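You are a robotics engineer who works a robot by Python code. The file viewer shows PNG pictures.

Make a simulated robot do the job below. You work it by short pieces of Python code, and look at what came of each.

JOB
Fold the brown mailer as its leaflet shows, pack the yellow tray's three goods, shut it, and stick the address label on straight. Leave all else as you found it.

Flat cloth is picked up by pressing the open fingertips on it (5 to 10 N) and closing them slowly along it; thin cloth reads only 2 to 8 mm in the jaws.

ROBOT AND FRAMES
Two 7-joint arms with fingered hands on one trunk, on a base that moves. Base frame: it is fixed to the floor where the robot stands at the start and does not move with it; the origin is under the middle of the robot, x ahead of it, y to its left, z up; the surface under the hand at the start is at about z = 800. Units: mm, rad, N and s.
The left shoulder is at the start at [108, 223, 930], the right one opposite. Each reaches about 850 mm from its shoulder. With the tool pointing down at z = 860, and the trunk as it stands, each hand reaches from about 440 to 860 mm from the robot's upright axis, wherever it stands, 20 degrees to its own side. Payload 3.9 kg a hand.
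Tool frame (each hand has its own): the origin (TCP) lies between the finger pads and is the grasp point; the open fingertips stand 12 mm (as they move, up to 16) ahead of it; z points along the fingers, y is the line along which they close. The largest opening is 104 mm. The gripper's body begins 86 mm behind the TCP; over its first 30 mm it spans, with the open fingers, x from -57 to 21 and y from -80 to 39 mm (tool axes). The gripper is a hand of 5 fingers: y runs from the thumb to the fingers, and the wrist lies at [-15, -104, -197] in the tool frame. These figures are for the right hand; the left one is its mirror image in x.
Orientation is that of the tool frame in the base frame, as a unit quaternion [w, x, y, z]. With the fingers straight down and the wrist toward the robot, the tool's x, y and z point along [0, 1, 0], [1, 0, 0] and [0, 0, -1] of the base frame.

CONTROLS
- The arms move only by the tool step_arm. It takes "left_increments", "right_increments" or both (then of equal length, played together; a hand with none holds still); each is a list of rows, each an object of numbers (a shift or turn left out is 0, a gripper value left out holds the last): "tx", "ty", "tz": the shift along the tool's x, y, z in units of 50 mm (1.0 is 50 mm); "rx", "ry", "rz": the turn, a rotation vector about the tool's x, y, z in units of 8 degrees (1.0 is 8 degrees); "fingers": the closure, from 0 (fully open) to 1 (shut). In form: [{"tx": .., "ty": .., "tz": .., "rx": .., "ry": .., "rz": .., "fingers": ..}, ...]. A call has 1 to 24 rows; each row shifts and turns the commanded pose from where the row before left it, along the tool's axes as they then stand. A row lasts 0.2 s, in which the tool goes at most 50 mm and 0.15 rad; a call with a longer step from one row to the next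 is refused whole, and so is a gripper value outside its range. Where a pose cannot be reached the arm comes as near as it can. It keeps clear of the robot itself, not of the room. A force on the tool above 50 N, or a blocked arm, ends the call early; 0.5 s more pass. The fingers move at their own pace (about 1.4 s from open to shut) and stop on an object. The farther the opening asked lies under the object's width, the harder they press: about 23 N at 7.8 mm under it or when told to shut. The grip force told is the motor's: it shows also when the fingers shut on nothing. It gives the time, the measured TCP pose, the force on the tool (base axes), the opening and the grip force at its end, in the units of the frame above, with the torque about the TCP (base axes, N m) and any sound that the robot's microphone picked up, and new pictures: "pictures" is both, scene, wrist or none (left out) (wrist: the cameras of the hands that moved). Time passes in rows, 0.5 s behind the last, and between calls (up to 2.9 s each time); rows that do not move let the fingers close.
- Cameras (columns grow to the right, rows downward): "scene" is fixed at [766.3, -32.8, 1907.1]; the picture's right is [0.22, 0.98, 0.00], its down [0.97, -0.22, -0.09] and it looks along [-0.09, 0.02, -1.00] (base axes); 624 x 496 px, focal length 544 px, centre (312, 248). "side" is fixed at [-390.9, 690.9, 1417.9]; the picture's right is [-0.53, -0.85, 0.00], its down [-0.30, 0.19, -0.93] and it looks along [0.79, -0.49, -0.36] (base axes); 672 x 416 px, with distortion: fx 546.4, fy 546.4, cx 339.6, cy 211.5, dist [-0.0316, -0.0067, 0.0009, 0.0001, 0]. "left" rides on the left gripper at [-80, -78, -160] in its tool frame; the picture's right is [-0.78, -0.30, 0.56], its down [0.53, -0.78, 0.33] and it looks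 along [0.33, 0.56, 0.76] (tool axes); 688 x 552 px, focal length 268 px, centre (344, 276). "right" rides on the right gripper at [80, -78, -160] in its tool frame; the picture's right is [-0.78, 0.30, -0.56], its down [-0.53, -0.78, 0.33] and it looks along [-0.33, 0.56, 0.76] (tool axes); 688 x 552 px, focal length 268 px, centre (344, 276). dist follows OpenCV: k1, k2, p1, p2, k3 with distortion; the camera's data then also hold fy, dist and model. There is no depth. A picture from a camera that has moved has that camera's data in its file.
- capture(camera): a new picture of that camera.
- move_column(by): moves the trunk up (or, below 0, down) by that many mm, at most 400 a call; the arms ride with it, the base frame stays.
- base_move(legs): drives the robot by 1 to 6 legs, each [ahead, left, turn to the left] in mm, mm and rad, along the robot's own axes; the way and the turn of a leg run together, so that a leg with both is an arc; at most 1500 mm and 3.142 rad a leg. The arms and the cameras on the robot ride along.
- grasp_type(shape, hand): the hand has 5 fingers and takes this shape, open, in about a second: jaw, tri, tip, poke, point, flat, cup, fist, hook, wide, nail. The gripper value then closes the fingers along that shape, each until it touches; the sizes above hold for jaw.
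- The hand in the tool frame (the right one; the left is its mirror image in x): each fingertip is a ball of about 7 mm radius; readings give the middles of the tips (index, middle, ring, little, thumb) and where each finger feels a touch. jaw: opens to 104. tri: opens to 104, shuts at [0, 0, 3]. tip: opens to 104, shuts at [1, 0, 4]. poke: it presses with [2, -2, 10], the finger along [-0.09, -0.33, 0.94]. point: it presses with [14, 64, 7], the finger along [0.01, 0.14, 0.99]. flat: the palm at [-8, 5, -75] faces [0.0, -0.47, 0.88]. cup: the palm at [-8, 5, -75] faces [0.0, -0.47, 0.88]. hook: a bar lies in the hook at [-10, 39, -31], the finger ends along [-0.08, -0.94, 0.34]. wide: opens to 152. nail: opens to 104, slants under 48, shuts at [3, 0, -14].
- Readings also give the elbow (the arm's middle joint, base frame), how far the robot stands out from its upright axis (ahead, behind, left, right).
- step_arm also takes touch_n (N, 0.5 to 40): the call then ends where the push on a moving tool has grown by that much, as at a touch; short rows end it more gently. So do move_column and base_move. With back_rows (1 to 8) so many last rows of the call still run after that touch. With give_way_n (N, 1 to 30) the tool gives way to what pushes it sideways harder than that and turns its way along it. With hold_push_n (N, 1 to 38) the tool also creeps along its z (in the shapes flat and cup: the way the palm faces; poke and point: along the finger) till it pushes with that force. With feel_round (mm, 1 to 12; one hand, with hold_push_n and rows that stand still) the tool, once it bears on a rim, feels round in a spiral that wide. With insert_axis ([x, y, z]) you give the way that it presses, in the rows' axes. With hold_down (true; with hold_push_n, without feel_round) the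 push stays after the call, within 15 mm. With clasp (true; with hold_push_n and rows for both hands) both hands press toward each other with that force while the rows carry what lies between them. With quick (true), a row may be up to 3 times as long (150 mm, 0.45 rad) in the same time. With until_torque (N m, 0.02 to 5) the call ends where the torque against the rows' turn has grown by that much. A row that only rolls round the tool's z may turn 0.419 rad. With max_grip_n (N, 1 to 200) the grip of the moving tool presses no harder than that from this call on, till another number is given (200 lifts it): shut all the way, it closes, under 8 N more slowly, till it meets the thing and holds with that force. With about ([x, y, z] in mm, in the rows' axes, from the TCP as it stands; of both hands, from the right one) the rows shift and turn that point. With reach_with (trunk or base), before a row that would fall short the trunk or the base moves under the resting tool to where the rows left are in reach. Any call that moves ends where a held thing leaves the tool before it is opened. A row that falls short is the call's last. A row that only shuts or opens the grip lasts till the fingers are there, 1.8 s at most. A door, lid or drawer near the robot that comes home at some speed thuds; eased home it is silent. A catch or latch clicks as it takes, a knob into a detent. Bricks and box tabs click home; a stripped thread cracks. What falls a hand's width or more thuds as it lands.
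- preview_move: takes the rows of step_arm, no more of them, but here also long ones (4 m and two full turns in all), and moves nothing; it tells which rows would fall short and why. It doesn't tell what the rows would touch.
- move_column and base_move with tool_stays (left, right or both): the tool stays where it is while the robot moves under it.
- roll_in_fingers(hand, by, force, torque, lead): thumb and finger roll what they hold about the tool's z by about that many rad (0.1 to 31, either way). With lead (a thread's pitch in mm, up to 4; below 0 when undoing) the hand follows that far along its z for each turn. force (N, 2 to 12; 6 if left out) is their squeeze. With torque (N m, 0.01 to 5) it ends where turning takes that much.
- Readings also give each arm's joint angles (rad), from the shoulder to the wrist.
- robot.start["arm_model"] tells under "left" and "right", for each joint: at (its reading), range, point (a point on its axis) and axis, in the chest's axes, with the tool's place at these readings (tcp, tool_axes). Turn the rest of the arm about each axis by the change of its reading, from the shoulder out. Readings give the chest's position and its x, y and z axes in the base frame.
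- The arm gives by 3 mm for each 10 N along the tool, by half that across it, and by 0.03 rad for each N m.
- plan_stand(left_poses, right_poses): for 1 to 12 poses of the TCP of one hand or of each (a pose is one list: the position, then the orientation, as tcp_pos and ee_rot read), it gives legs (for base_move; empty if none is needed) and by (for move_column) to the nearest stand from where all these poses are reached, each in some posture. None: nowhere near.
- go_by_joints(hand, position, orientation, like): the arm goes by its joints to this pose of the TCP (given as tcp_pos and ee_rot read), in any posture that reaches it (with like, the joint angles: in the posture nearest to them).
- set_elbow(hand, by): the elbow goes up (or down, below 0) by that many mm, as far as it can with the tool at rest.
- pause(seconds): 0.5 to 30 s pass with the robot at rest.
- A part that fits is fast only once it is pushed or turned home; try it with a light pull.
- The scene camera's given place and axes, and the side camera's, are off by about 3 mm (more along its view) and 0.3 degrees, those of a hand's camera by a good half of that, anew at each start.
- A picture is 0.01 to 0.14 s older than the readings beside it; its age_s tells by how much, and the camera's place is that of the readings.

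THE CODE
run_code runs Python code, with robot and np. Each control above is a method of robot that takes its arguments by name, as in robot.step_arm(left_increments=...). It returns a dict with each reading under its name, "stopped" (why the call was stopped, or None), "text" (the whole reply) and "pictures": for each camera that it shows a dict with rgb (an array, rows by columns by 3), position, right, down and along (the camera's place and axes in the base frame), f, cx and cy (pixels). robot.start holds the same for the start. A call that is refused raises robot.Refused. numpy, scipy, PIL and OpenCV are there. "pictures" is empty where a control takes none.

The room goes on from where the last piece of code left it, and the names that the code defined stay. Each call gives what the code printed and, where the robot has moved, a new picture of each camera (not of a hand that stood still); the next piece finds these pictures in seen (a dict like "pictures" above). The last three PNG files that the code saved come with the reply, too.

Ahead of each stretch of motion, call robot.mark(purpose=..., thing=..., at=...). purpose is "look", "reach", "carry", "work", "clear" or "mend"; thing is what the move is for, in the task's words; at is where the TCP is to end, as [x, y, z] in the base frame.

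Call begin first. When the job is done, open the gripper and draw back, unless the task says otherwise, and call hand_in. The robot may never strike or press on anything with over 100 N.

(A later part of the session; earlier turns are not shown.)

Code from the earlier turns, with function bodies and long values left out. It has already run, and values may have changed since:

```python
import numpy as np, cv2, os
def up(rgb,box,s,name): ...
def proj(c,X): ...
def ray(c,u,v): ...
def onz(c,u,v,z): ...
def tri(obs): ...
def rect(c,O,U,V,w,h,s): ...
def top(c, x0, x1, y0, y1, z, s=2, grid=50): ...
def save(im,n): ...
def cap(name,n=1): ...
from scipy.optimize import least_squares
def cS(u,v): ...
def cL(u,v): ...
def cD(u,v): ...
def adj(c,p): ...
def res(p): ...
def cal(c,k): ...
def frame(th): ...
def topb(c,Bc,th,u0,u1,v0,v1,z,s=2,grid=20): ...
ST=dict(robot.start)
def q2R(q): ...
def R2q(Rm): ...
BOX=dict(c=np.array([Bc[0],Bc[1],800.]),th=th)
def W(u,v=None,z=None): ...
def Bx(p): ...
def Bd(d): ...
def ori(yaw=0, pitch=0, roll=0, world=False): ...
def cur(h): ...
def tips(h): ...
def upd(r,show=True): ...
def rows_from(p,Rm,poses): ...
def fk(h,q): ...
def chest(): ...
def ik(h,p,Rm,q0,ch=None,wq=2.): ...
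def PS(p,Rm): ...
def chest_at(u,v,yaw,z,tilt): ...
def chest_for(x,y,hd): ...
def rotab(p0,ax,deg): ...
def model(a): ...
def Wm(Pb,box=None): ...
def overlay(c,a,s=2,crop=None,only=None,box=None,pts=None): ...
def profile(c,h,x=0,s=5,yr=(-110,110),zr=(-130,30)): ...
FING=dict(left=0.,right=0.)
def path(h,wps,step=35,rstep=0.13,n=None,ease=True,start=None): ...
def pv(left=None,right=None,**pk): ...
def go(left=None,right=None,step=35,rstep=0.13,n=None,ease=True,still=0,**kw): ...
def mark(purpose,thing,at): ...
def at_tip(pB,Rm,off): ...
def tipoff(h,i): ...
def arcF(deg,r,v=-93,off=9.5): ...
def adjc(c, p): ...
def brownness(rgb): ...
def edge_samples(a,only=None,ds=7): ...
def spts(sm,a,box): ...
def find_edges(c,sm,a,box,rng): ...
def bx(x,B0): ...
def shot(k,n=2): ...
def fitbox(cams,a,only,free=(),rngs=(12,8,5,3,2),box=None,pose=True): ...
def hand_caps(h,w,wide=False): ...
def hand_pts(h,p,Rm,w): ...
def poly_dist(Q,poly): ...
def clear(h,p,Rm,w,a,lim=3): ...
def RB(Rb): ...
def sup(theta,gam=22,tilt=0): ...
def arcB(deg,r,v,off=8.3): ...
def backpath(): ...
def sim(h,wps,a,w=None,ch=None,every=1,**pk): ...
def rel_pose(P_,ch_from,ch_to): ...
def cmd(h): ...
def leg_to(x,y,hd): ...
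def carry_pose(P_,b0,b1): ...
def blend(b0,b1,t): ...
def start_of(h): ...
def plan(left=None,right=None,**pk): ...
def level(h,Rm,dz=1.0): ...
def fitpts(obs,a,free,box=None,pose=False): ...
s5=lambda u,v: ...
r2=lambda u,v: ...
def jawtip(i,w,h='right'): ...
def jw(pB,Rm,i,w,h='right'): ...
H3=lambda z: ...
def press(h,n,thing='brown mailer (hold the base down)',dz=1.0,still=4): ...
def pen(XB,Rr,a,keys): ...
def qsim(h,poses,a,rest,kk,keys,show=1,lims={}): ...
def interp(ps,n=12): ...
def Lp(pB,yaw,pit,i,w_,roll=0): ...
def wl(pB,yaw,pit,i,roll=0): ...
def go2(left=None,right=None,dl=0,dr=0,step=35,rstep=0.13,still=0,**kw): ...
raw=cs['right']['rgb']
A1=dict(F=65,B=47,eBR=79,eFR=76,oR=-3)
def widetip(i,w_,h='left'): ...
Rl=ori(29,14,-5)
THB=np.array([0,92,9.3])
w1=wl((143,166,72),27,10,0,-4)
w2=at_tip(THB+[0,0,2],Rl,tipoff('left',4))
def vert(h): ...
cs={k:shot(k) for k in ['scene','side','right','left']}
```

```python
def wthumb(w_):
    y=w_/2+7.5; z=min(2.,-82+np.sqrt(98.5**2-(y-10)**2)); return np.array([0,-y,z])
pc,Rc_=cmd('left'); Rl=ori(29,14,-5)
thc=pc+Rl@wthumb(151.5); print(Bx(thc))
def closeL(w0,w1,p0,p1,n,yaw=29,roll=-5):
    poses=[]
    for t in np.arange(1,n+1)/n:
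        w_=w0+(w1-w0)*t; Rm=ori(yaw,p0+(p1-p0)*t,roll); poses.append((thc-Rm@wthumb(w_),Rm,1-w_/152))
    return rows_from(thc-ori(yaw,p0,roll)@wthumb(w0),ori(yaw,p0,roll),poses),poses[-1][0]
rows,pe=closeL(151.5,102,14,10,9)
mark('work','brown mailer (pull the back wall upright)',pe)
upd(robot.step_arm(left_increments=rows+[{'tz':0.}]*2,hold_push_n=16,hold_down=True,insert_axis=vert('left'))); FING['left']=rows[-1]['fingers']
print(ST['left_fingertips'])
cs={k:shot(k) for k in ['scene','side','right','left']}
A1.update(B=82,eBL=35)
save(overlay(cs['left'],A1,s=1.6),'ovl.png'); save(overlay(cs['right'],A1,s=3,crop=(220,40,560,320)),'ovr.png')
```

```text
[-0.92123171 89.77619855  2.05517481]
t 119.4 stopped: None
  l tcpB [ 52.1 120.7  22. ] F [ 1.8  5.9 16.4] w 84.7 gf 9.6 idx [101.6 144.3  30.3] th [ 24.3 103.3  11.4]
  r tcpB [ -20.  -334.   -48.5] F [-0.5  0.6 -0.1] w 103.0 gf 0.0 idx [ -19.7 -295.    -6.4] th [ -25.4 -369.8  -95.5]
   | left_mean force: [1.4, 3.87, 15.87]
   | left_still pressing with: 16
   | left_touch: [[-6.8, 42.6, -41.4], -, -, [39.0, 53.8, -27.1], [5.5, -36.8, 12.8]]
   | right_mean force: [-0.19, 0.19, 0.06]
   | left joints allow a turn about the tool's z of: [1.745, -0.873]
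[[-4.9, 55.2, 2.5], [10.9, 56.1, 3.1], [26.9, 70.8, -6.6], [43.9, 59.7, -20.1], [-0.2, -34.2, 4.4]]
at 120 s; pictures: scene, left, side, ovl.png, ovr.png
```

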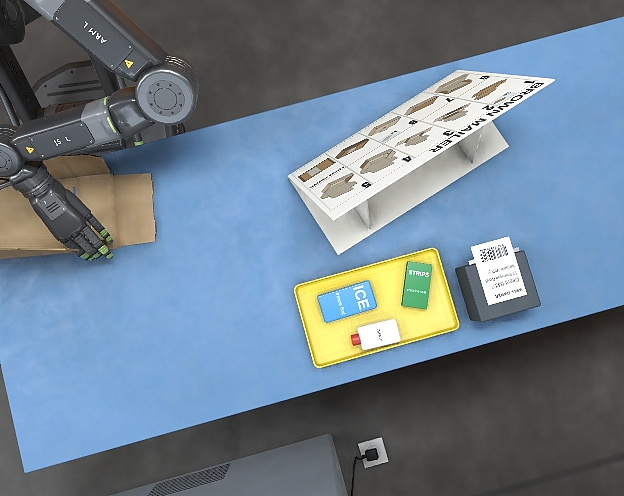

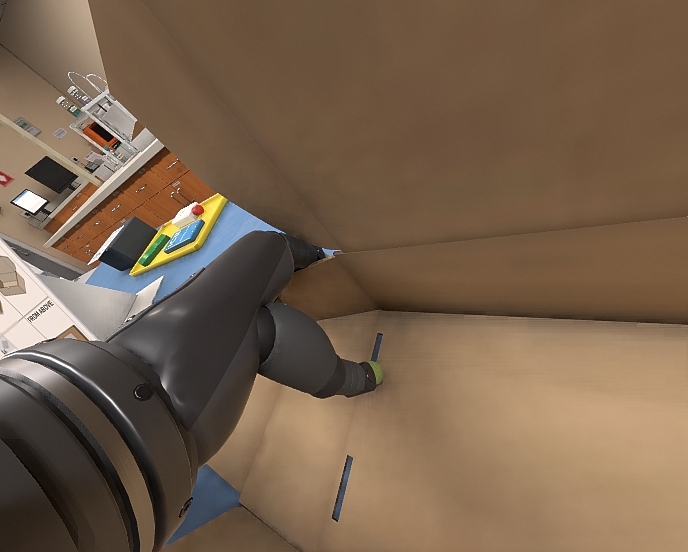

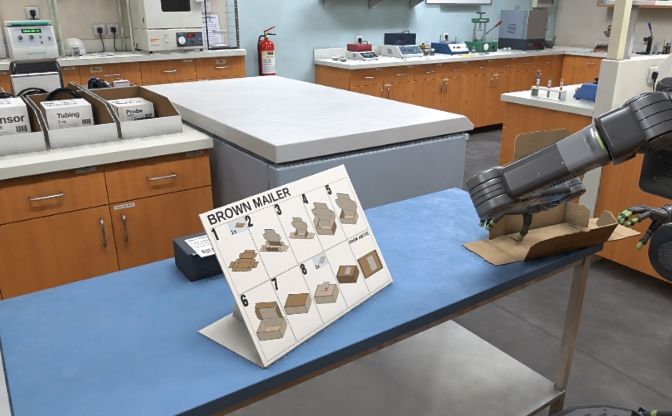

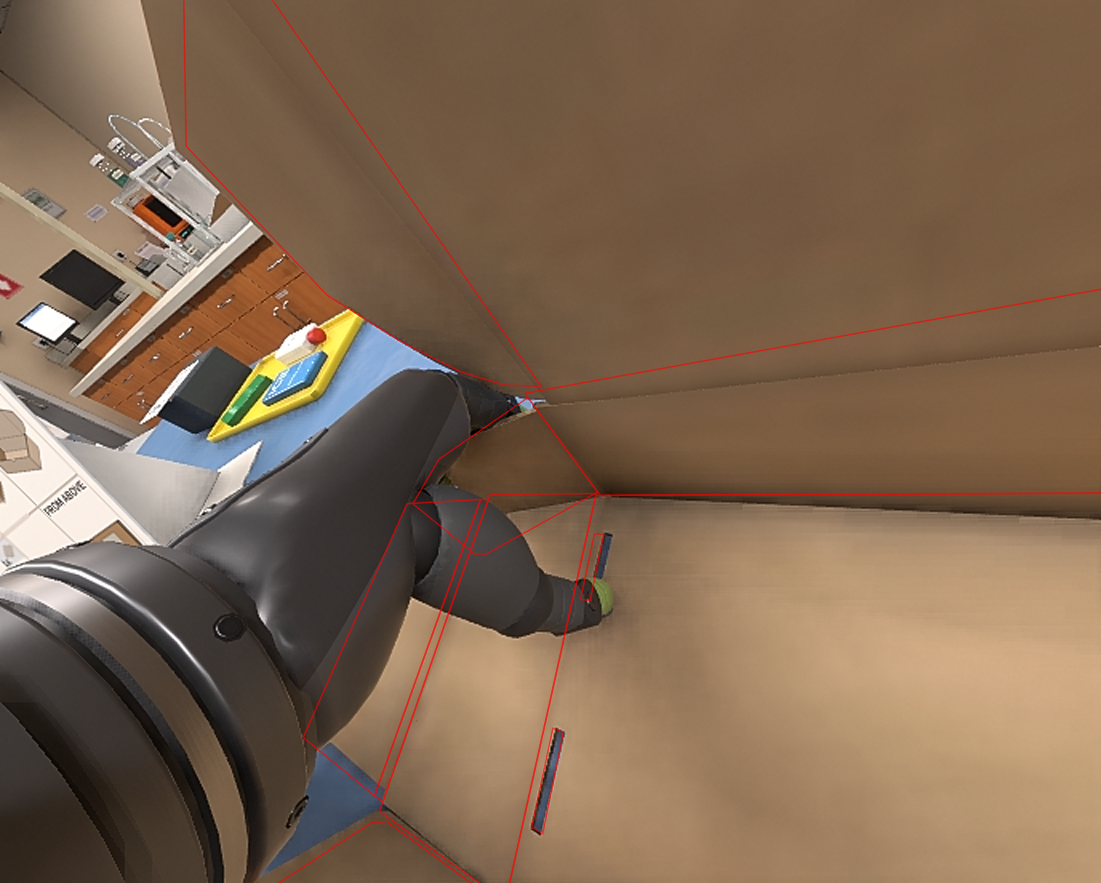

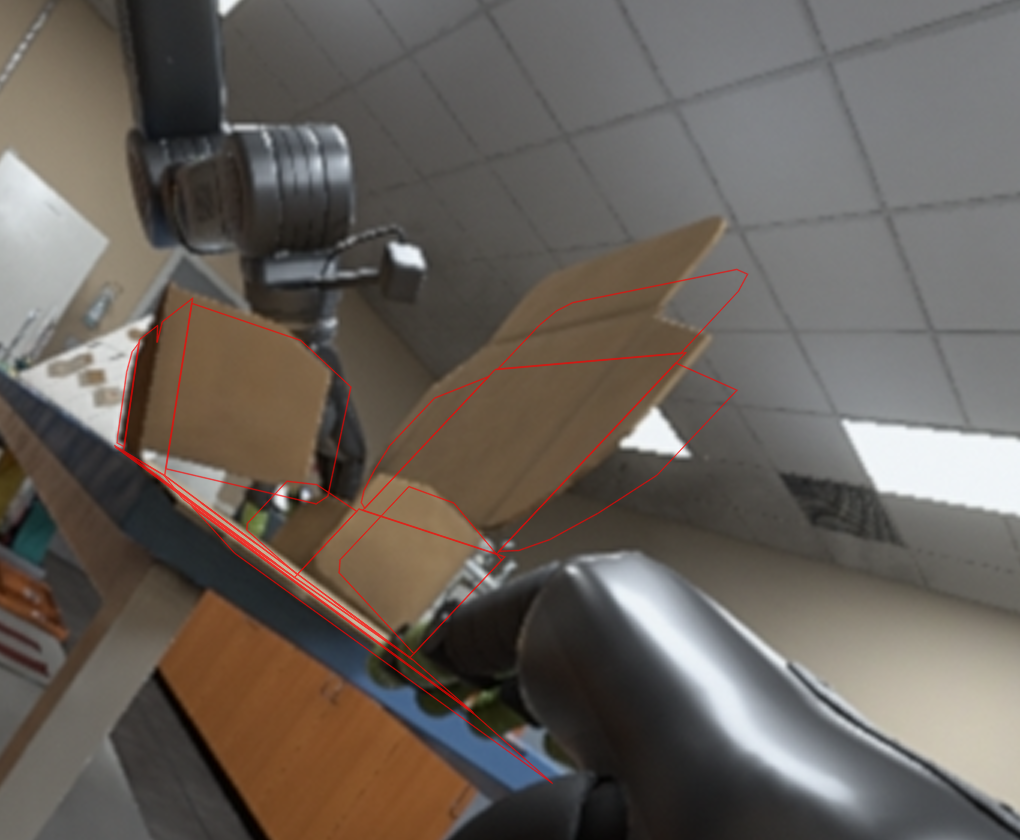

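```python
B0=dict(c=BOX['c'].copy(),th=BOX['th']-np.radians(2.2)); B0['c'][0]-=3
a2,b2=fitbox([cs['left'],cs['scene']],dict(A1,B=85,eBL=15),['iL','oL','slotLa','slotLb','eFL'],free=('F',),rngs=(8,6,4,3,2),box=B0)
cr=cs['right']; px=lambda x_,y_:np.array([220+x_/3,40+y_/3])
obs=[(cr,'F',(-149.5,-115.5),px(168,285)),(cr,'eFR',(-144.6,-162.5),px(282,327)),(cr,'eFR',(-131.6,-187.5),px(331,373)),(cr,'lid',(299.5,-106.5),px(655,315)),(cr,'wR',(270,-170.5),px(712,338)),(cr,'B',(150,-115.5),px(485,528)),(cr,'eBR',(131.6,-187.5),px(377,476))]
a3,b3=fitpts(obs,dict(a2),['F','B','eFR','eBR'],box=b2)
save(overlay(cs['left'],a3,s=1.6,box=b2),'ovl.png'); save(overlay(cs['right'],a3,s=3,crop=(220,40,560,320),box=b2),'ovr.png'); save(overlay(cs['scene'],a3,s=4,crop=(0,120,200,300),box=b2),'ovs.png')
```

```text
fit n [11, 49] med 0.21 [ 484.4 -567.   800.4] -7.12 {'F': np.float64(64.8), 'B': 85, 'eBR': 79, 'eFR': 76, 'oR': -3, 'eBL': 15}
{'F': 64.4, 'B': 88.0, 'eBR': 79.4, 'eFR': 84.0, 'oR': -3.0, 'eBL': 15.0} [ 484.4 -567.   800.4] -7.12 [ 1.3 -0.6 -0.3 -0.2 -0.1 -0.2  1.8 -3.1 -0.6  0.4  1.2  3.4 -0.2  0.5]
at 120 s; pictures: ovl.png, ovr.png, ovs.png
```

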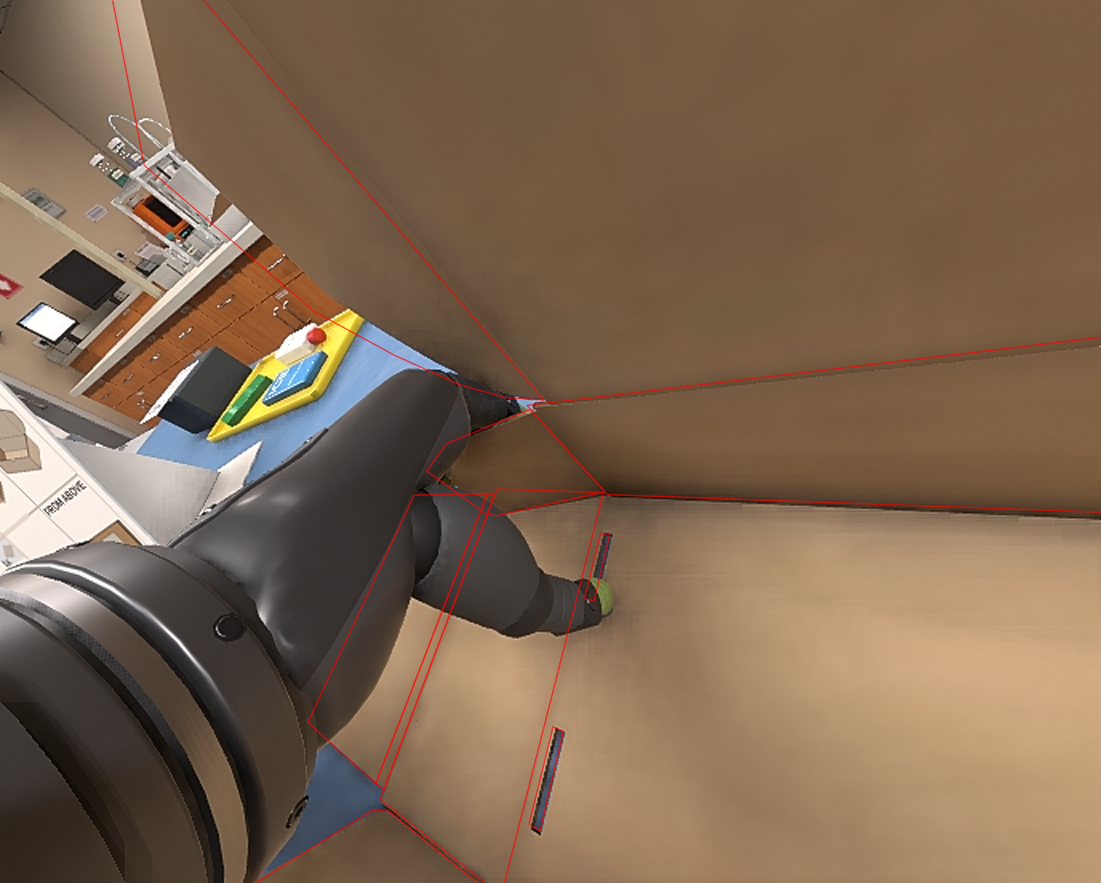

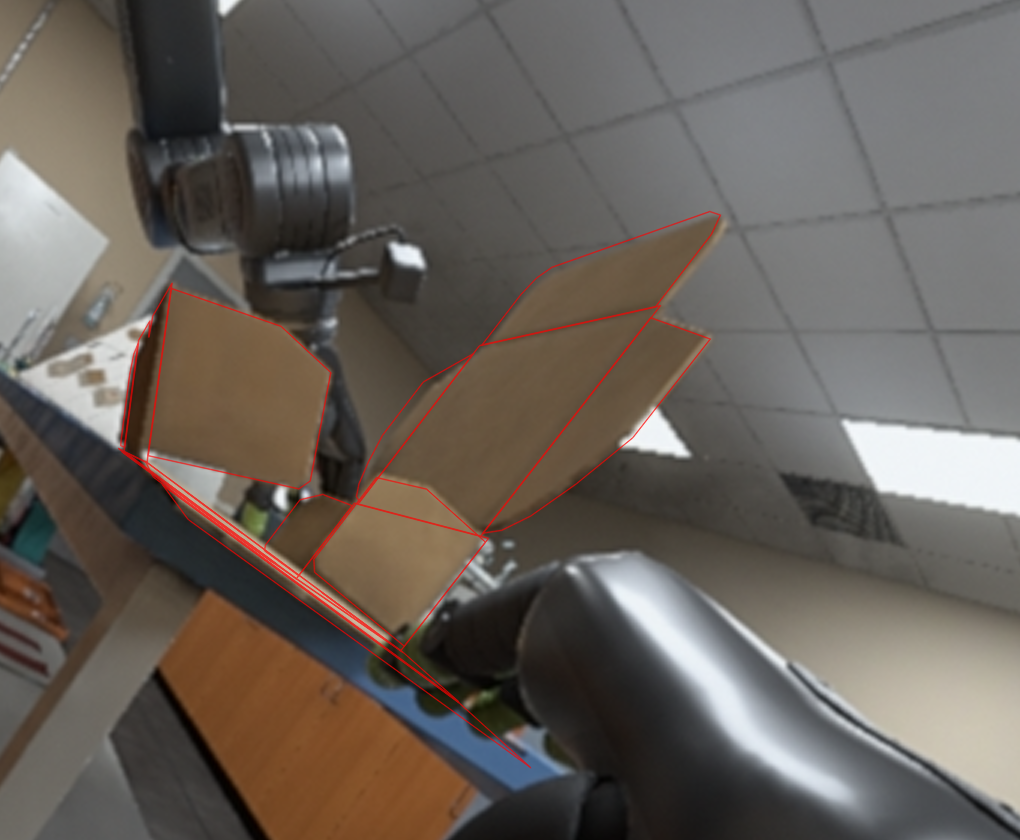

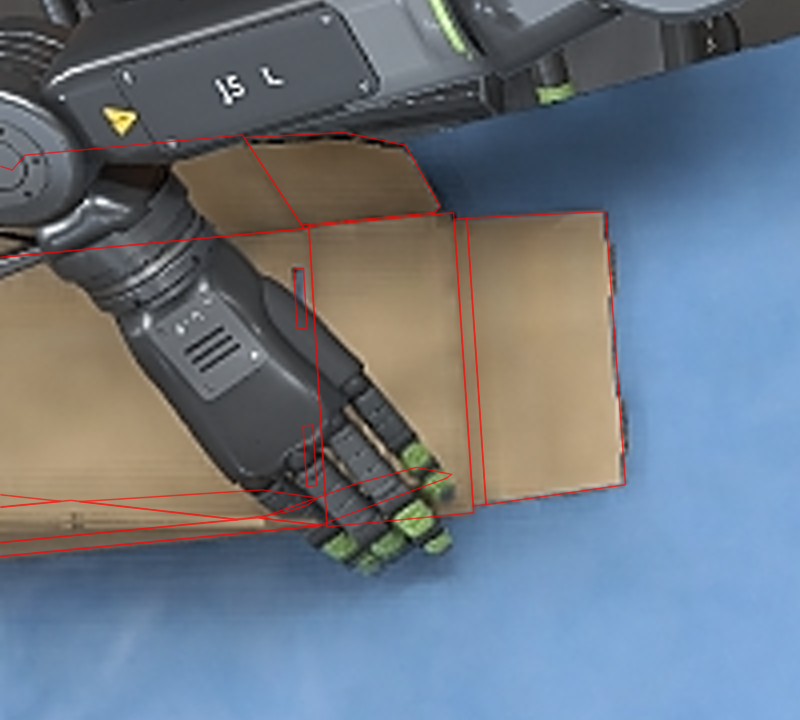

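```python
BOX['c']=b2['c'].copy(); BOX['th']=b2['th']
A1=dict(F=64.5,B=88,eBR=79,eFR=80,oR=-3,eBL=15)
print([Bx(t).round(1) for t in tips('right')],[Bx(t).round(1) for t in tips('left')])
SW=[((0,-282,-27),88,50,104),((0,-250,-24),90,50,104),((0,-241,30),90,51,100),((0,-217,76),90,52,88),((0,-169,105),90,52,70),((0,-120,108),90,48,58),((0,-74,98),90,40,58)]
def Rp(pB,yaw,pit,w_,h='right',i=1):
    Rm=ori(yaw,pit); return at_tip(pB,Rm,jawtip(i,w_,h))+(w_,)
def side_sim(h,poses,two=True,show=5,a0=None):
    n='R' if h=='right' else 'L'; x=np.array([-3.,0,0]) if a0 is None else np.array(a0,float); keys=['o'+n,'s'+n,'i'+n]
    hub=lambda t:np.sqrt(np.where(abs(t)<60,t*t,120*abs(t)-3600))*np.sign(t)
    mk=lambda x:{'o'+n:x[0],'s'+n:x[1],'i'+n:x[1]+x[2]}
    for i,(p,Rm,ww) in enumerate(poses):
        N,X,Rr=hand_pts(h,p,Rm,ww); XB=np.array([Bx(x_) for x_ in X]); N=np.array(N)
        def f(x):
            d=pen(XB,Rr,mk(x),keys)
            return np.r_[hub(x[0]+3),hub(x[1])*(1 if two else 1.41),hub(x[2])*(1 if two else 1.41),np.concatenate([np.minimum(v,0) for v in d.values()])*12]
        x=least_squares(f,x,bounds=(np.maximum(x-5,-10),np.minimum(x+5,[92,100,100])),max_nfev=15).x
        if i%show==0 or i==len(poses)-1:
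            d=pen(XB,Rr,mk(x),keys); c={}; T=model(mk(x))[1]
            for k,v in d.items():
                for j in np.where(v<0.2)[0]:
                    q_=(np.linalg.inv(T[k])@np.r_[XB[j],1]); c[N[j]+'/'+k]=(round(float(v[j]),1),round(abs(q_[1])))
            print(i,Bx(p+Rm@jawtip(1,ww,h)).round()[1:],Bx(p+Rm@jawtip(4,ww,h)).round()[1:],'o',round(x[0]),'i',round(x[1]+x[2]),c)
ps=[cur('right')+(104,)]+[Rp(*s_) for s_ in SW]
side_sim('right',interp(ps),True,8); print(); side_sim('right',interp(ps),False,8)
RW=[(p_,R_,1-w_/104) for p_,R_,w_ in ps[1:]]
pv(right=RW,step=25)
```

```text
[array([  -3.6, -294.6,   -6.4]), array([  13.1, -294.4,   -5.7]), array([  28.7, -297.9,   -3.5]), array([  42. , -316.5,    2.9]), array([  -6.3, -369.5,  -95.5])] [array([ 99.8, 149.3,  30.3]), array([ 92.3, 163.1,  28.3]), array([ 93.9, 184.3,  39. ]), array([ 72.9, 192.4,  48.5]), array([ 24.2, 105.2,  11.4])]
0 [-293.   -7.] [-370.  -96.] o -3 i 0 {}
8 [-283.  -25.] [-361. -115.] o -3 i 0 {}
16 [-263.  -25.] [-341. -115.] o -3 i 0 {}
24 [-249.  -17.] [-326. -106.] o 0 i 3 {'lit/iR': (-0.0, 272)}
32 [-246.    3.] [-321.  -86.] o 5 i 8 {'lit/iR': (-0.0, 270)}
40 [-242.   23.] [-317.  -66.] o 11 i 13 {'lit/iR': (-0.0, 264)}
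48 [-236.   40.] [-308.  -47.] o 17 i 16 {'ring/iR': (-0.1, 245)}
56 [-227.   56.] [-296.  -28.] o 23 i 21 {'mid/iR': (0.0, 240), 'ring/iR': (-0.1, 244)}
64 [-219.   72.] [-285.   -9.] o 29 i 26 {'mid/iR': (-0.1, 242)}
72 [-205.   83.] [-268.    6.] o 36 i 31 {'mid/iR': (-0.1, 239)}
80 [-190.   92.] [-249.   20.] o 43 i 36 {'mid/iR': (-0.2, 236)}
88 [-175.  102.] [-230.   34.] o 49 i 44 {'mid/iR': (-0.2, 237)}
96 [-157.  106.] [-210.   43.] o 55 i 53 {'mid/iR': (-0.3, 235)}
104 [-137.  107.] [-189.   50.] o 71 i 43 {'mid/iR': (-0.3, 227)}
112 [-117.  107.] [-168.   55.] o 83 i 40 {'mid/iR': (-0.3, 225)}
120 [-96. 103.] [-150.   54.] o 92 i 51 {'mid/iR': (-0.3, 225)}
128 [-74.  98.] [-131.   53.] o 85 i 82 {'th/oR': (-0.1, 171), 'idx/iR': (0.1, 246), 'mid/iR': (-0.3, 247)}

0 [-293.   -7.] [-370.  -96.] o -3 i 0 {}
8 [-283.  -25.] [-361. -115.] o -3 i 0 {}
16 [-263.  -25.] [-341. -115.] o -3 i 0 {}
24 [-249.  -17.] [-326. -106.] o 1 i 2 {'lit/iR': (-0.0, 272)}
32 [-246.    3.] [-321.  -86.] o 7 i 5 {'mid/iR': (0.2, 272), 'lit/iR': (-0.0, 270)}
40 [-242.   23.] [-317.  -66.] o 13 i 8 {'lit/iR': (-0.0, 264)}
48 [-236.   40.] [-308.  -47.] o 19 i 10 {'lit/iR': (-0.1, 263)}
56 [-227.   56.] [-296.  -28.] o 27 i 12 {'ring/iR': (-0.1, 243)}
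64 [-219.   72.] [-285.   -9.] o 34 i 14 {'mid/iR': (-0.1, 241), 'ring/iR': (0.0, 245)}
72 [-205.   83.] [-268.    6.] o 41 i 16 {'mid/iR': (-0.2, 237)}
80 [-190.   92.] [-249.   20.] o 50 i 18 {'mid/iR': (-0.2, 234)}
88 [-175.  102.] [-230.   34.] o 58 i 21 {'mid/iR': (-0.2, 233)}
96 [-157.  106.] [-210.   43.] o 68 i 19 {'mid/iR': (-0.2, 229)}
104 [-137.  107.] [-189.   50.] o 79 i 17 {'mid/iR': (-0.2, 225)}
112 [-117.  107.] [-168.   55.] o 90 i 17 {'mid/iR': (-0.2, 223)}
120 [-96. 103.] [-150.   54.] o 92 i 51 {'mid/iR': (-0.7, 225)}
128 [-74.  98.] [-131.   53.] o 92 i 73 {'idx/iR': (-0.1, 238), 'mid/iR': (-0.6, 239)}
15 rows: every row is in reach
right fingertips at the last pose, as now bent (base frame): [[460.0, -624.0, 913.0], [477.0, -624.0, 913.0], [492.0, -627.0, 917.0], [505.0, -645.0, 926.0], [454.0, -713.0, 839.0]]
at 120 s; pictures: scene, side
```

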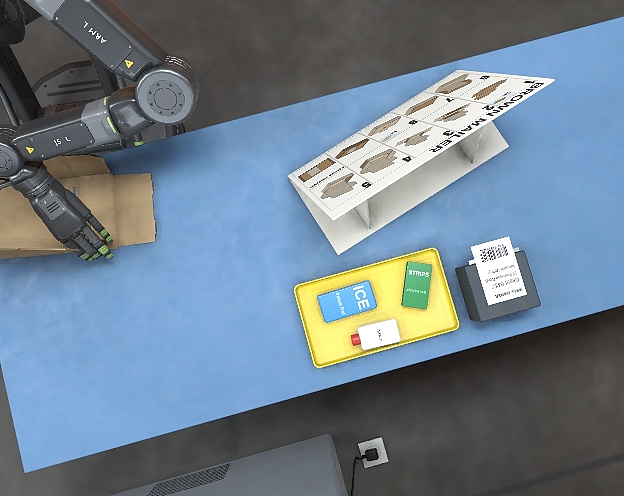

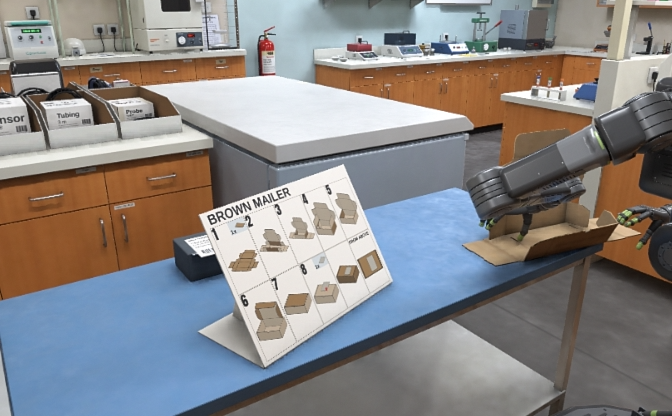

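```python
SW=[((0,-282,-27),88,50,104),((0,-250,-24),90,50,104),((0,-241,30),90,51,100),((0,-217,78),90,52,88),((0,-168,110),90,52,72),((0,-120,114),90,50,62),((0,-86,108),90,46,58)]
RW=[jw(s_[0],ori(s_[1],s_[2]),1,s_[3]) for s_ in SW]
mark('work','brown mailer (raise the right side wall)',RW[-1][0])
go(right=RW,step=20)
print([Bx(t).round(1) for t in tips('right')], ST['right_fingertips'])
cs={k:shot(k) for k in ['side','right','left']}
A1.update(oR=88,iR=60,eFR=90,eBR=90)
save(overlay(cs['right'],A1,s=2),'ovr.png')
```

```text
t 124.0 stopped: None
  l tcpB [ 52.6 121.4  22.1] F [ 4.6  2.5 16.2] w 82.8 gf 0.1 idx [ 98.5 141.5  26.8] th [17.  98.4 11. ]
  r tcpB [ -12.1 -116.    87.3] F [ 0.5 -2.6  1.8] w 57.9 gf 0.0 idx [-18.5 -87.  110.5] th [ -12.2 -138.5   58.2]
   | left_still pressing with: 16
   | left_touch: [[-6.2, 35.0, -42.5], -, -, [38.6, 42.8, -18.0], [5.2, -46.8, 11.4]]
   | right_touch: [-, [-13.5, 34.8, 11.4], -, -, -]
   | right joints allow a turn about the tool's z of: [0.698, -4.014]
[array([-18.5, -87. , 110.5]), array([ -1.2, -88.6, 111.9]), array([ 15.3, -90.2, 114.1]), array([ 30.4, -97.5, 123.1]), array([ -12.2, -138.5,   58.2])] [[6.4, 36.8, 4.8], [-10.9, 36.7, 2.7], [-27.4, 37.2, 0.0], [-42.5, 38.6, -11.5], [0.1, -36.6, 3.9]]
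at 124 s; pictures: scene, right, side, ovr.png
```

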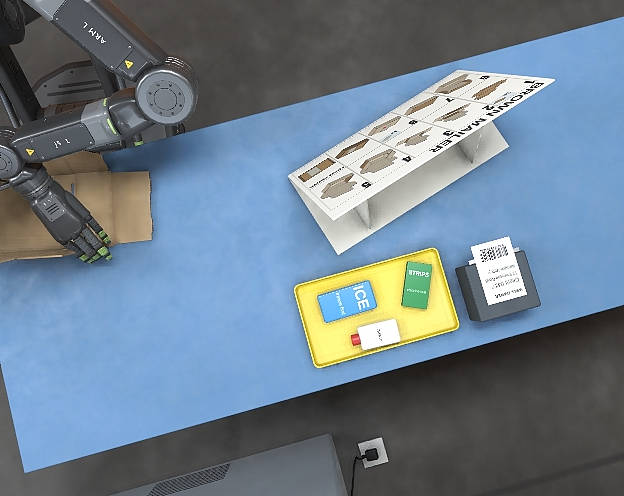

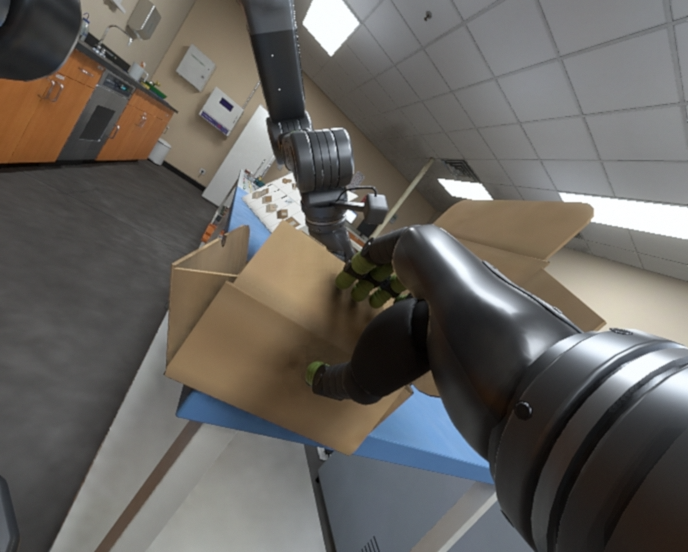

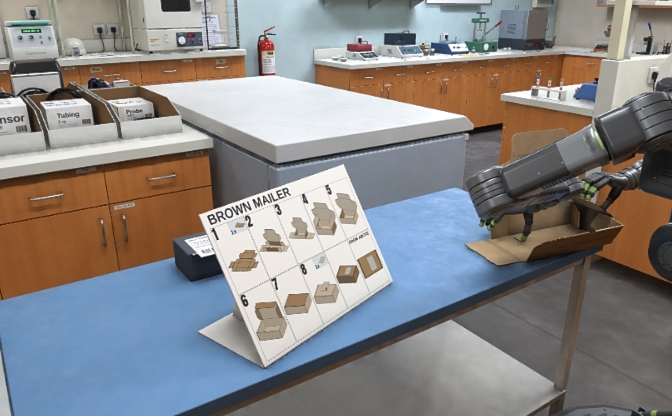

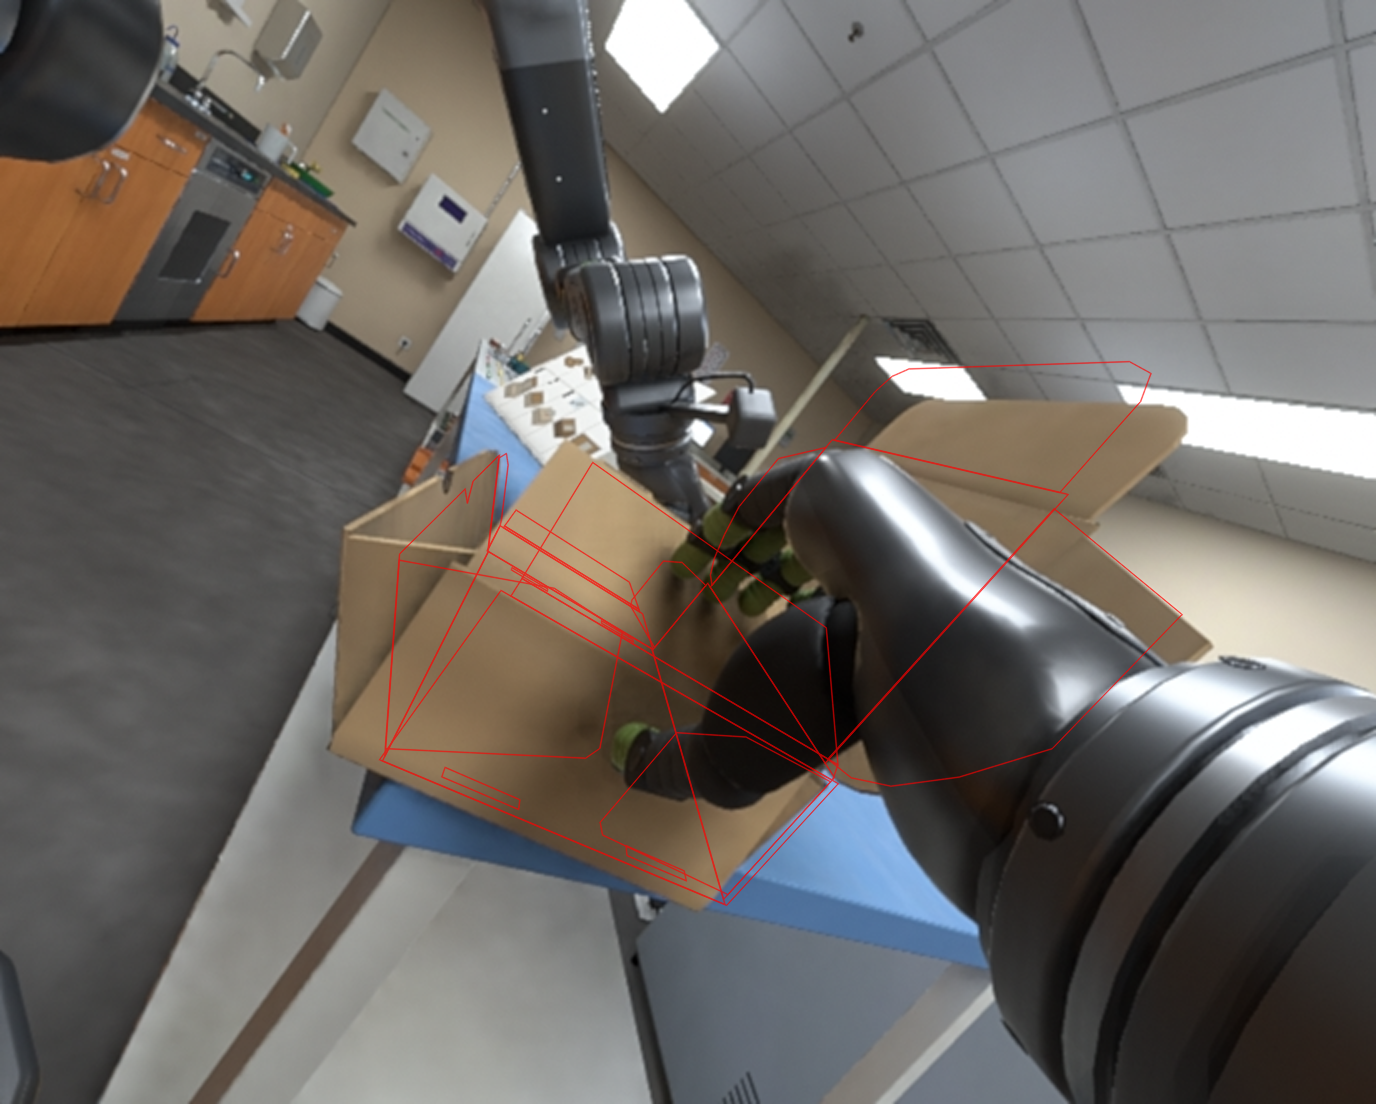

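```python
cs['scene']=shot('scene')
B0=dict(c=BOX['c'].copy(),th=BOX['th']-np.radians(2.)); B0['c'][0]-=8; B0['c'][1]-=5
a2,b2=fitbox([cs['left'],cs['scene']],dict(A1),['iL','oL','slotLa','slotLb','eFL'],free=('F',),rngs=(12,8,6,4,3,2),box=B0)
cr=cs['right']; px=lambda x_,y_:np.array([x_/2,y_/2])
obs=[(cr,'F',(-149.5,-115.5),px(345,530)),(cr,'oR',(-77.5,-118),px(330,747)),(cr,'oR',(77.5,-118),px(700,908)),(cr,'oR',(-77.5,-192),px(452,567)),(cr,'iR',(-70.7,-269.3),px(563,447)),(cr,'wR',(270,-170.5),px(1211,648)),(cr,'lid',(299.5,-106.5),px(1098,524))]
a3,b3=fitpts(obs,dict(a2),['F','B','oR','iR'],box=b2)
a4,b4=fitpts(obs,dict(a2),['F','B','oR','iR'],box=b2,pose=True)
save(overlay(cs['left'],a3,s=1.6,box=b2),'ovl.png'); save(overlay(cs['right'],a3,s=3,crop=(140,170,620,480),box=b2),'ovr.png'); save(overlay(cs['scene'],a3,s=4,crop=(0,120,200,300),box=b2),'ovs.png')
```

```text
fit n [12, 47] med 0.22 [ 472.9 -571.1  800.4] -8.7 {'F': np.float64(61.7), 'B': 88, 'eBR': 90, 'eFR': 90, 'oR': 88, 'eBL': 15, 'iR': 60}
{'F': 63.2, 'B': 81.0, 'eBR': 90.0, 'eFR': 90.0, 'oR': 89.1, 'eBL': 15.0, 'iR': 60.4} [ 472.9 -571.1  800.4] -8.7 [-0.   0.1  1.8  0.9  2.9  1.7  3.3  0.8  1.1  0.6  4.5 -0.9  1.1 -0.4]
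{'F': 64.2, 'B': 80.3, 'eBR': 90.0, 'eFR': 90.0, 'oR': 87.9, 'eBL': 15.0, 'iR': 61.7} [ 470.7 -569.9  800.4] -8.17 [ 0.1 -0.8 -0.2 -0.1  1.2 -0.6  0.7  0.5 -1.  -0.6  1.7 -0.6 -0.6  0.4]
at 124 s; pictures: ovl.png, ovr.png, ovs.png
```

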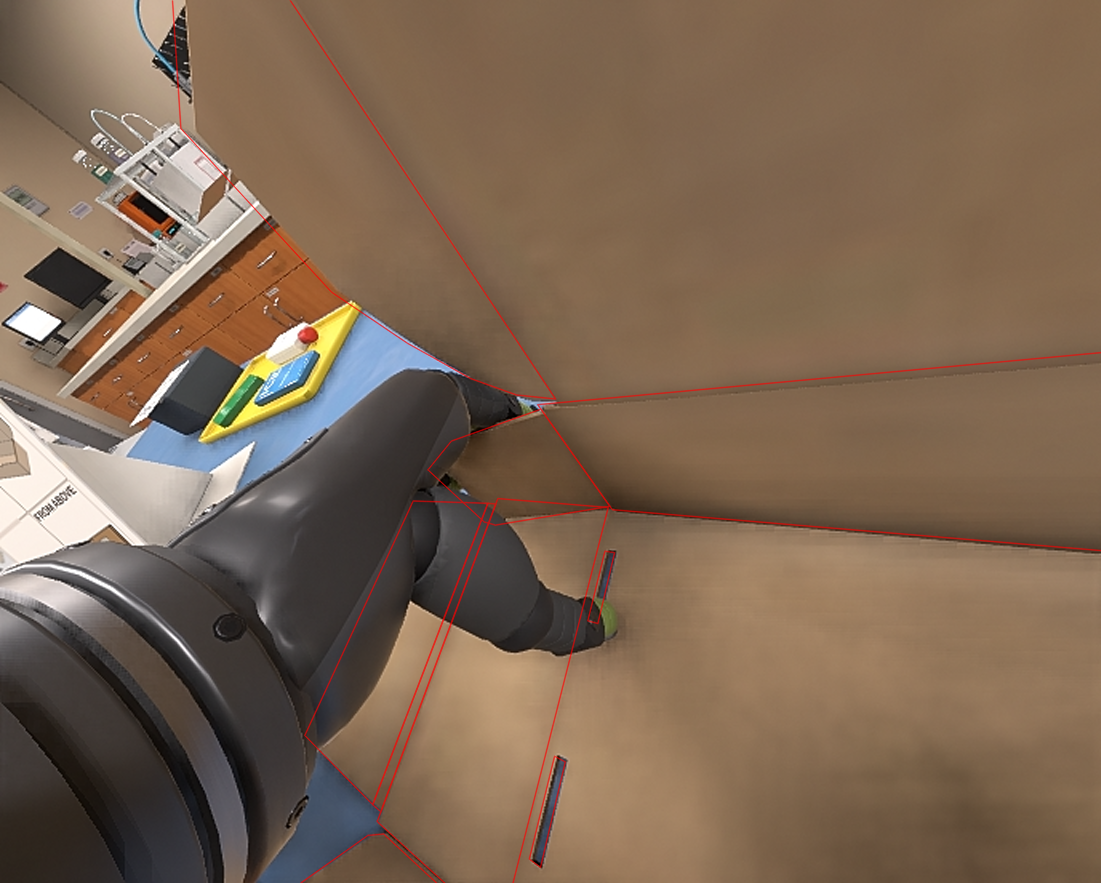

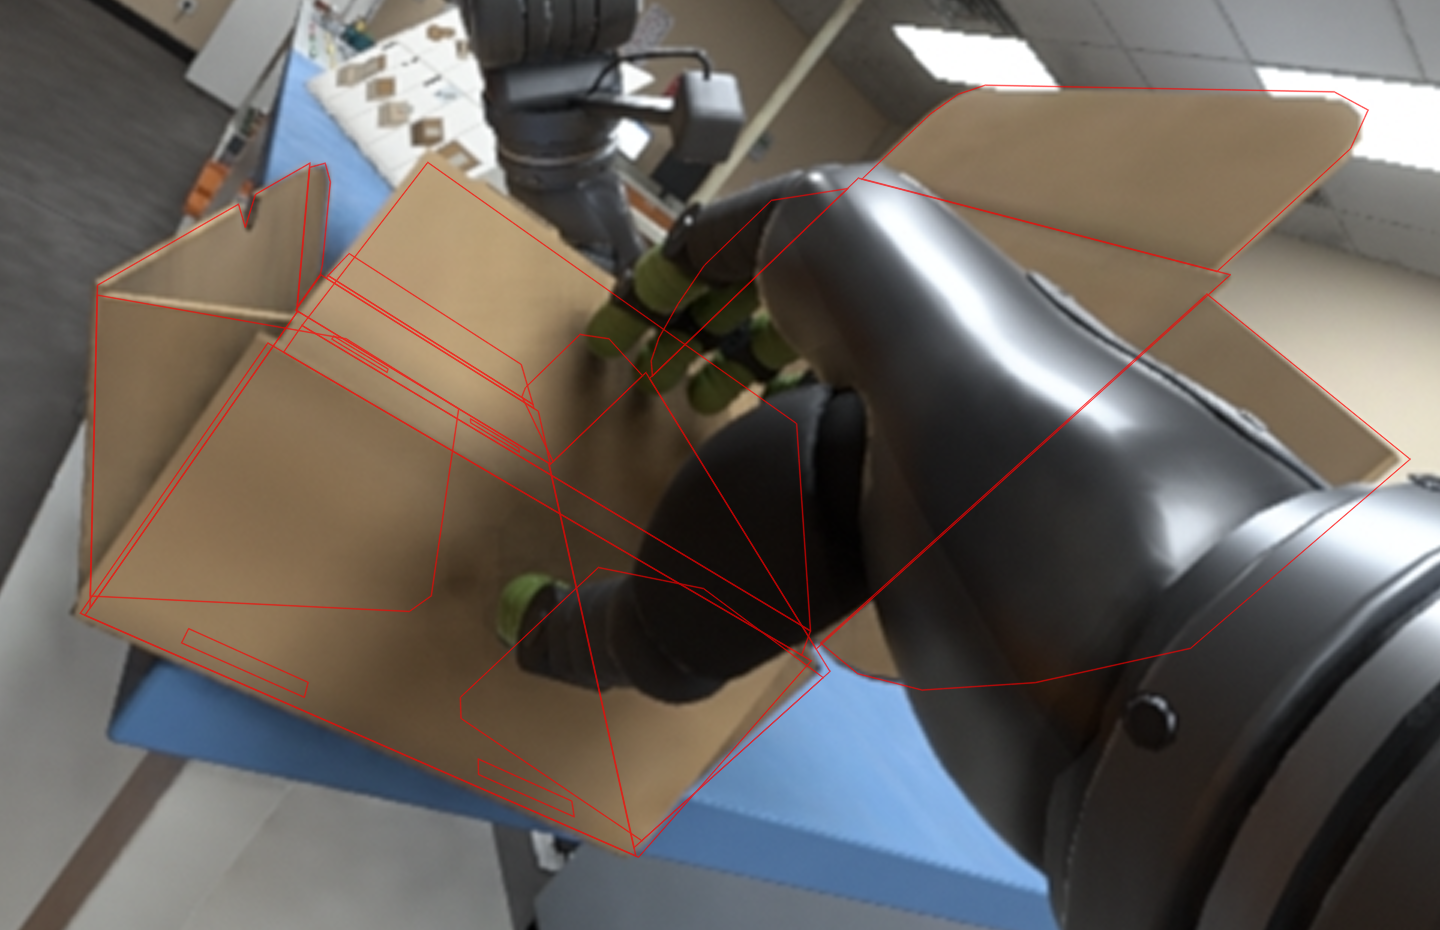

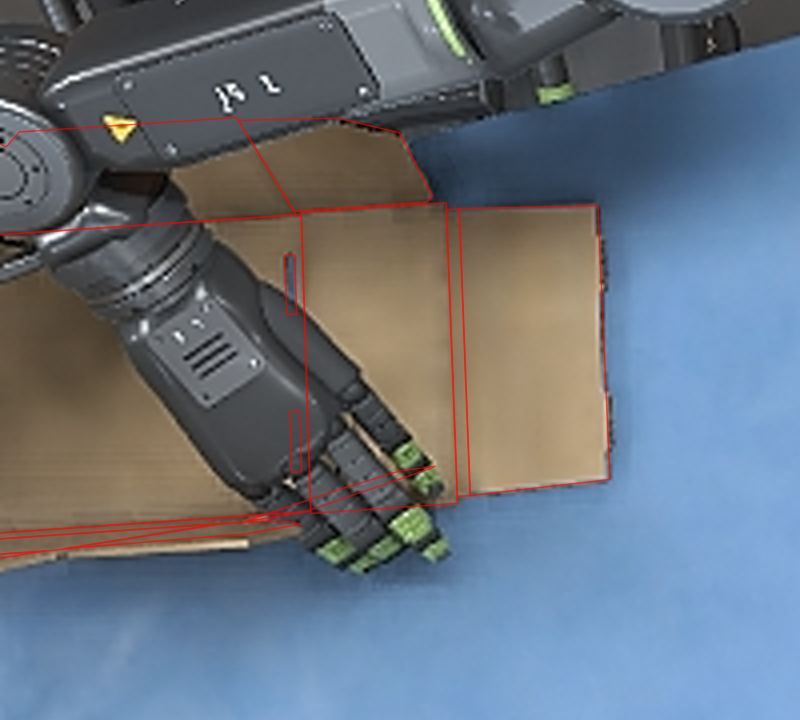

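```python
BOX['c'][:2]=[471.6,-570.4]; BOX['th']=np.radians(-8.4)
A1.update(F=63.5,B=81,oR=88.5,iR=61)
print([Bx(t).round(1) for t in tips('right')])
def two(idx,th,roll=0,h='right',i=0):
    """pose from one fingertip and the thumb tip (box frame)"""
    idx=np.array(idx,float); th=np.array(th,float)
    def f(x):
        Rb=np.array([Bd(c_) for c_ in ori(x[0],x[1],roll).T]).T
        return Rb@(jt(i,x[2],h)-jt(4,x[2],h))-(idx-th)
    d=idx-th; s=least_squares(f,[np.degrees(np.arctan2(d[1],d[0])),20,60],bounds=([-200,-80,0],[200,85,104])); y_,p_,w_=s.x
    Rm=ori(y_,p_,roll); return (W(idx)-Rm@jt(i,w_,h),Rm,w_),s.x.round()
def jt(i,w_,h='right'):
    y=w_/2+7.5; k=np.clip((w_-58)/46,0,1); k0=np.clip((58-w_)/58,0,1)
    t=[(6,y,4.3-1.3*k),(-11,y,4),(-27.5,y+.7,0.3),(-42.6,y+1.5*(1-k)-2.5*k,-11.7-7.3*k),(0,-y,3.5-1.5*k)][i]
    return np.array(t,float)*[1 if h=='right' else -1,1,1]
SG=[((-14,-85,108),(-62,-150,56)),((-26,-84,108),(-112,-132,52)),((-30,-82,109),(-116,-104,50)),((-30,-78,104),(-87,-104,48)),((-30,-68,81),(-87,-104,46))]
ps=[cur('right')+(58,)]
for a_,b_ in SG:
    o_,x_=two(a_,b_); ps.append(o_); print(x_)
RW=[(p_,R_,1-w_/104) for p_,R_,w_ in ps[1:]]
sim('right',RW,A1,every=2)
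o=plan(right=RW); r=robot.preview_move(right_increments=o['right'][0][:24]); print(len(o['right'][0]),r['text'])
```

```text
[array([ -4.4, -82.2, 110.5]), array([ 12.9, -83.4, 111.9]), array([ 29.5, -84.6, 114.1]), array([ 44.7, -91.6, 123.1]), array([   3. , -133.5,   58.2])]
[49. 33. 81.]
[26. 30. 98.]
[10. 34. 91.]
[19. 43. 69.]
[27. 28. 61.]
0 [   0. -112.   87.] 0.0 [ 1.2  1.  -2.   1.9  0.3  0.6  0.6] low th 52 {'idx/iR': 1, 'mid/iR': 1}
2 [ -11. -116.   86.] 0.0 [ 0.9  1.1 -1.7  2.1  0.5  0.3  0.4] low th 50 {'idx/iR': 1, 'mid/iR': 2}
4 [ -24. -119.   86.] 0.0 [ 0.1  1.1 -0.9  2.3  0.4 -0.1  0.3] low th 49 {'idx/iR': 0}
6 [ -39. -121.   85.] 0.0 [-0.3  0.9 -0.6  2.4  0.1 -0.5  0.4] low th 49 {'idx/iR': 0}
8 [ -61. -117.   83.] 1.0 [-0.5  0.6 -0.5  2.5 -0.3 -0.6  0.4] low th 46 {'idx/iR': 0}
10 [ -71. -105.   82.] 0.0 [-0.7  0.3 -0.6  2.5 -0.7 -0.7  0.5] low th 44 {'idx/iR': -2}
12 [-71. -96.  81.] 0.0 [-0.8  0.  -0.6  2.4 -1.  -0.4  0.6] low th 42 {'th/F': -3, 'idx/iR': -3}
14 [-59. -94.  75.] 0.0 [-0.7  0.3 -0.6  2.4 -0.7 -0.5  0.6] low th 42 {'thP/F': -10, 'th/F': -9, 'thP/eFR': -6, 'th/eFR': -5, 'idx/iR': -7, 'mid/iR': -7}
16 [-59. -89.  67.] 0.0 [-0.5  0.4 -0.7  2.5 -0.5 -0.8  0.4] low th 39 {'thP/F': -9, 'th/F': -7, 'thP/eFR': -6, 'th/eFR': -5, 'idxP/iR': 2, 'idx/iR': -6, 'mid/iR': -8, 'ring/iR': -8}
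17 right hand would fall short: row 9, 10 (row 9: joint 4 at its end (1 is at the shoulder); short by 5.0 mm and 0.052 rad; another posture of the arm reaches the last pose; with reach_with the robot looks for a place from which the rows are in reach)
right fingertips at the last pose, as now bent (base frame): [[431.0, -634.0, 881.0], [436.0, -650.0, 881.0], [440.0, -665.0, 885.0], [441.0, -681.0, 896.0], [371.0, -660.0, 847.0]]
at 124 s; pictures: scene, side
```

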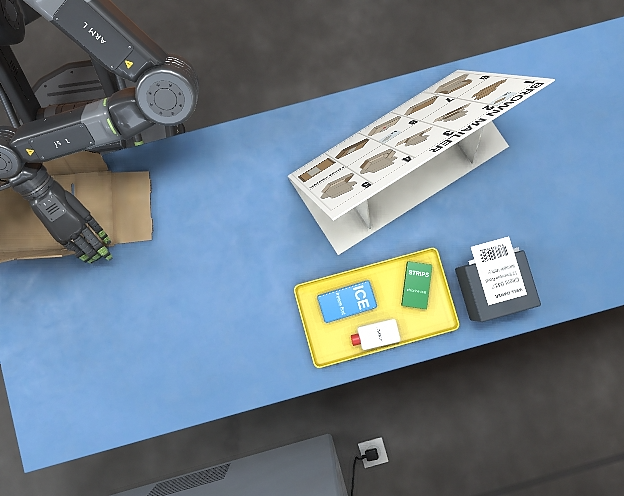

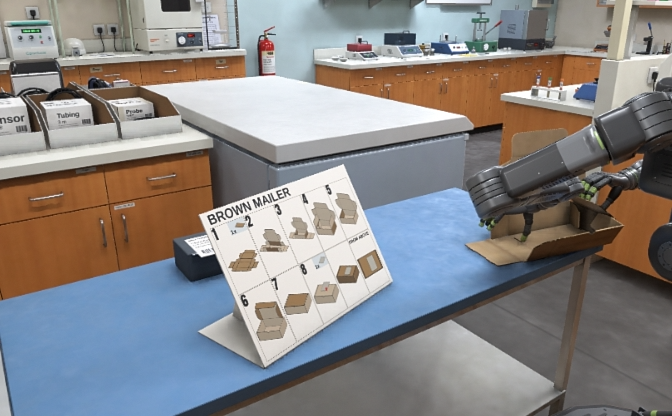

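```python
SG=[((-12,-84,109),(-58,-146,46)),((-22,-83,109),(-104,-133,36)),((-26,-81,110),(-111,-103,38)),((-28,-78,105),(-87,-103,46)),((-28,-68,81),(-87,-103,44))]
ps=[cur('right')+(58,)]
for a_,b_ in SG:
    o_,x_=two(a_,b_); ps.append(o_); print(x_)
RW=[(p_,R_,1-w_/104) for p_,R_,w_ in ps[1:]]
o=plan(right=RW,step=20); r=robot.preview_move(right_increments=o['right'][0][:24]); print(len(o['right'][0]),r['text'])
aa=qsim('right',interp(ps),dict(A1),dict(F=63.5,oR=28,iR=0),dict(F=1.6,oR=1,iR=.5),['F','oR','sR','iR'],show=6,lims=dict(oR=(0,90),iR=(0,180)))
for p_,R_,w_ in interp(ps)[::6]: print(clear('right',p_,R_,w_,dict(A1),lim=6).get('th/eFR'),end=' ')
```

```text
[49. 40. 84.]
[ 28.  38. 104.]
[11. 40. 98.]
[18. 43. 72.]
[26. 29. 63.]
16 right hand would fall short: row 11 (row 11: the arm would meet the robot's body; short by 9.0 mm and 0.122 rad; another posture of the arm reaches the last pose; with reach_with the robot looks for a place from which the rows are in reach)
right fingertips at the last pose, as now bent (base frame): [[432.0, -634.0, 880.0], [437.0, -651.0, 880.0], [440.0, -666.0, 884.0], [441.0, -682.0, 895.0], [372.0, -659.0, 845.0]]
0 60 {'F': 64, 'oR': 86, 'iR': 65} {'idx/iR': 0.2, 'mid/iR': -0.3}
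6 70 {'F': 64, 'oR': 79, 'iR': 75} {'idx/iR': -0.3}
12 81 {'F': 64, 'oR': 80, 'iR': 74} {'idx/iR': -0.3}
18 92 {'F': 64, 'oR': 80, 'iR': 75} {'idx/iR': -0.3}
24 102 {'F': 64, 'oR': 80, 'iR': 74} {'idx/iR': -0.3}
30 99 {'F': 64, 'oR': 79, 'iR': 76} {'idx/iR': -0.3}
36 85 {'F': 73, 'oR': 78, 'iR': 80} {'th/F': -0.1, 'idx/iR': -0.3}
42 70 {'F': 87, 'oR': 78, 'iR': 88} {'th/F': -0.3, 'idx/iR': -0.3}
46 63 {'F': 87, 'oR': 83, 'iR': 104} {'th/F': -0.3, 'mid/iR': -0.9}
None None None None None None 3 -2
at 124 s; pictures: scene, side
```

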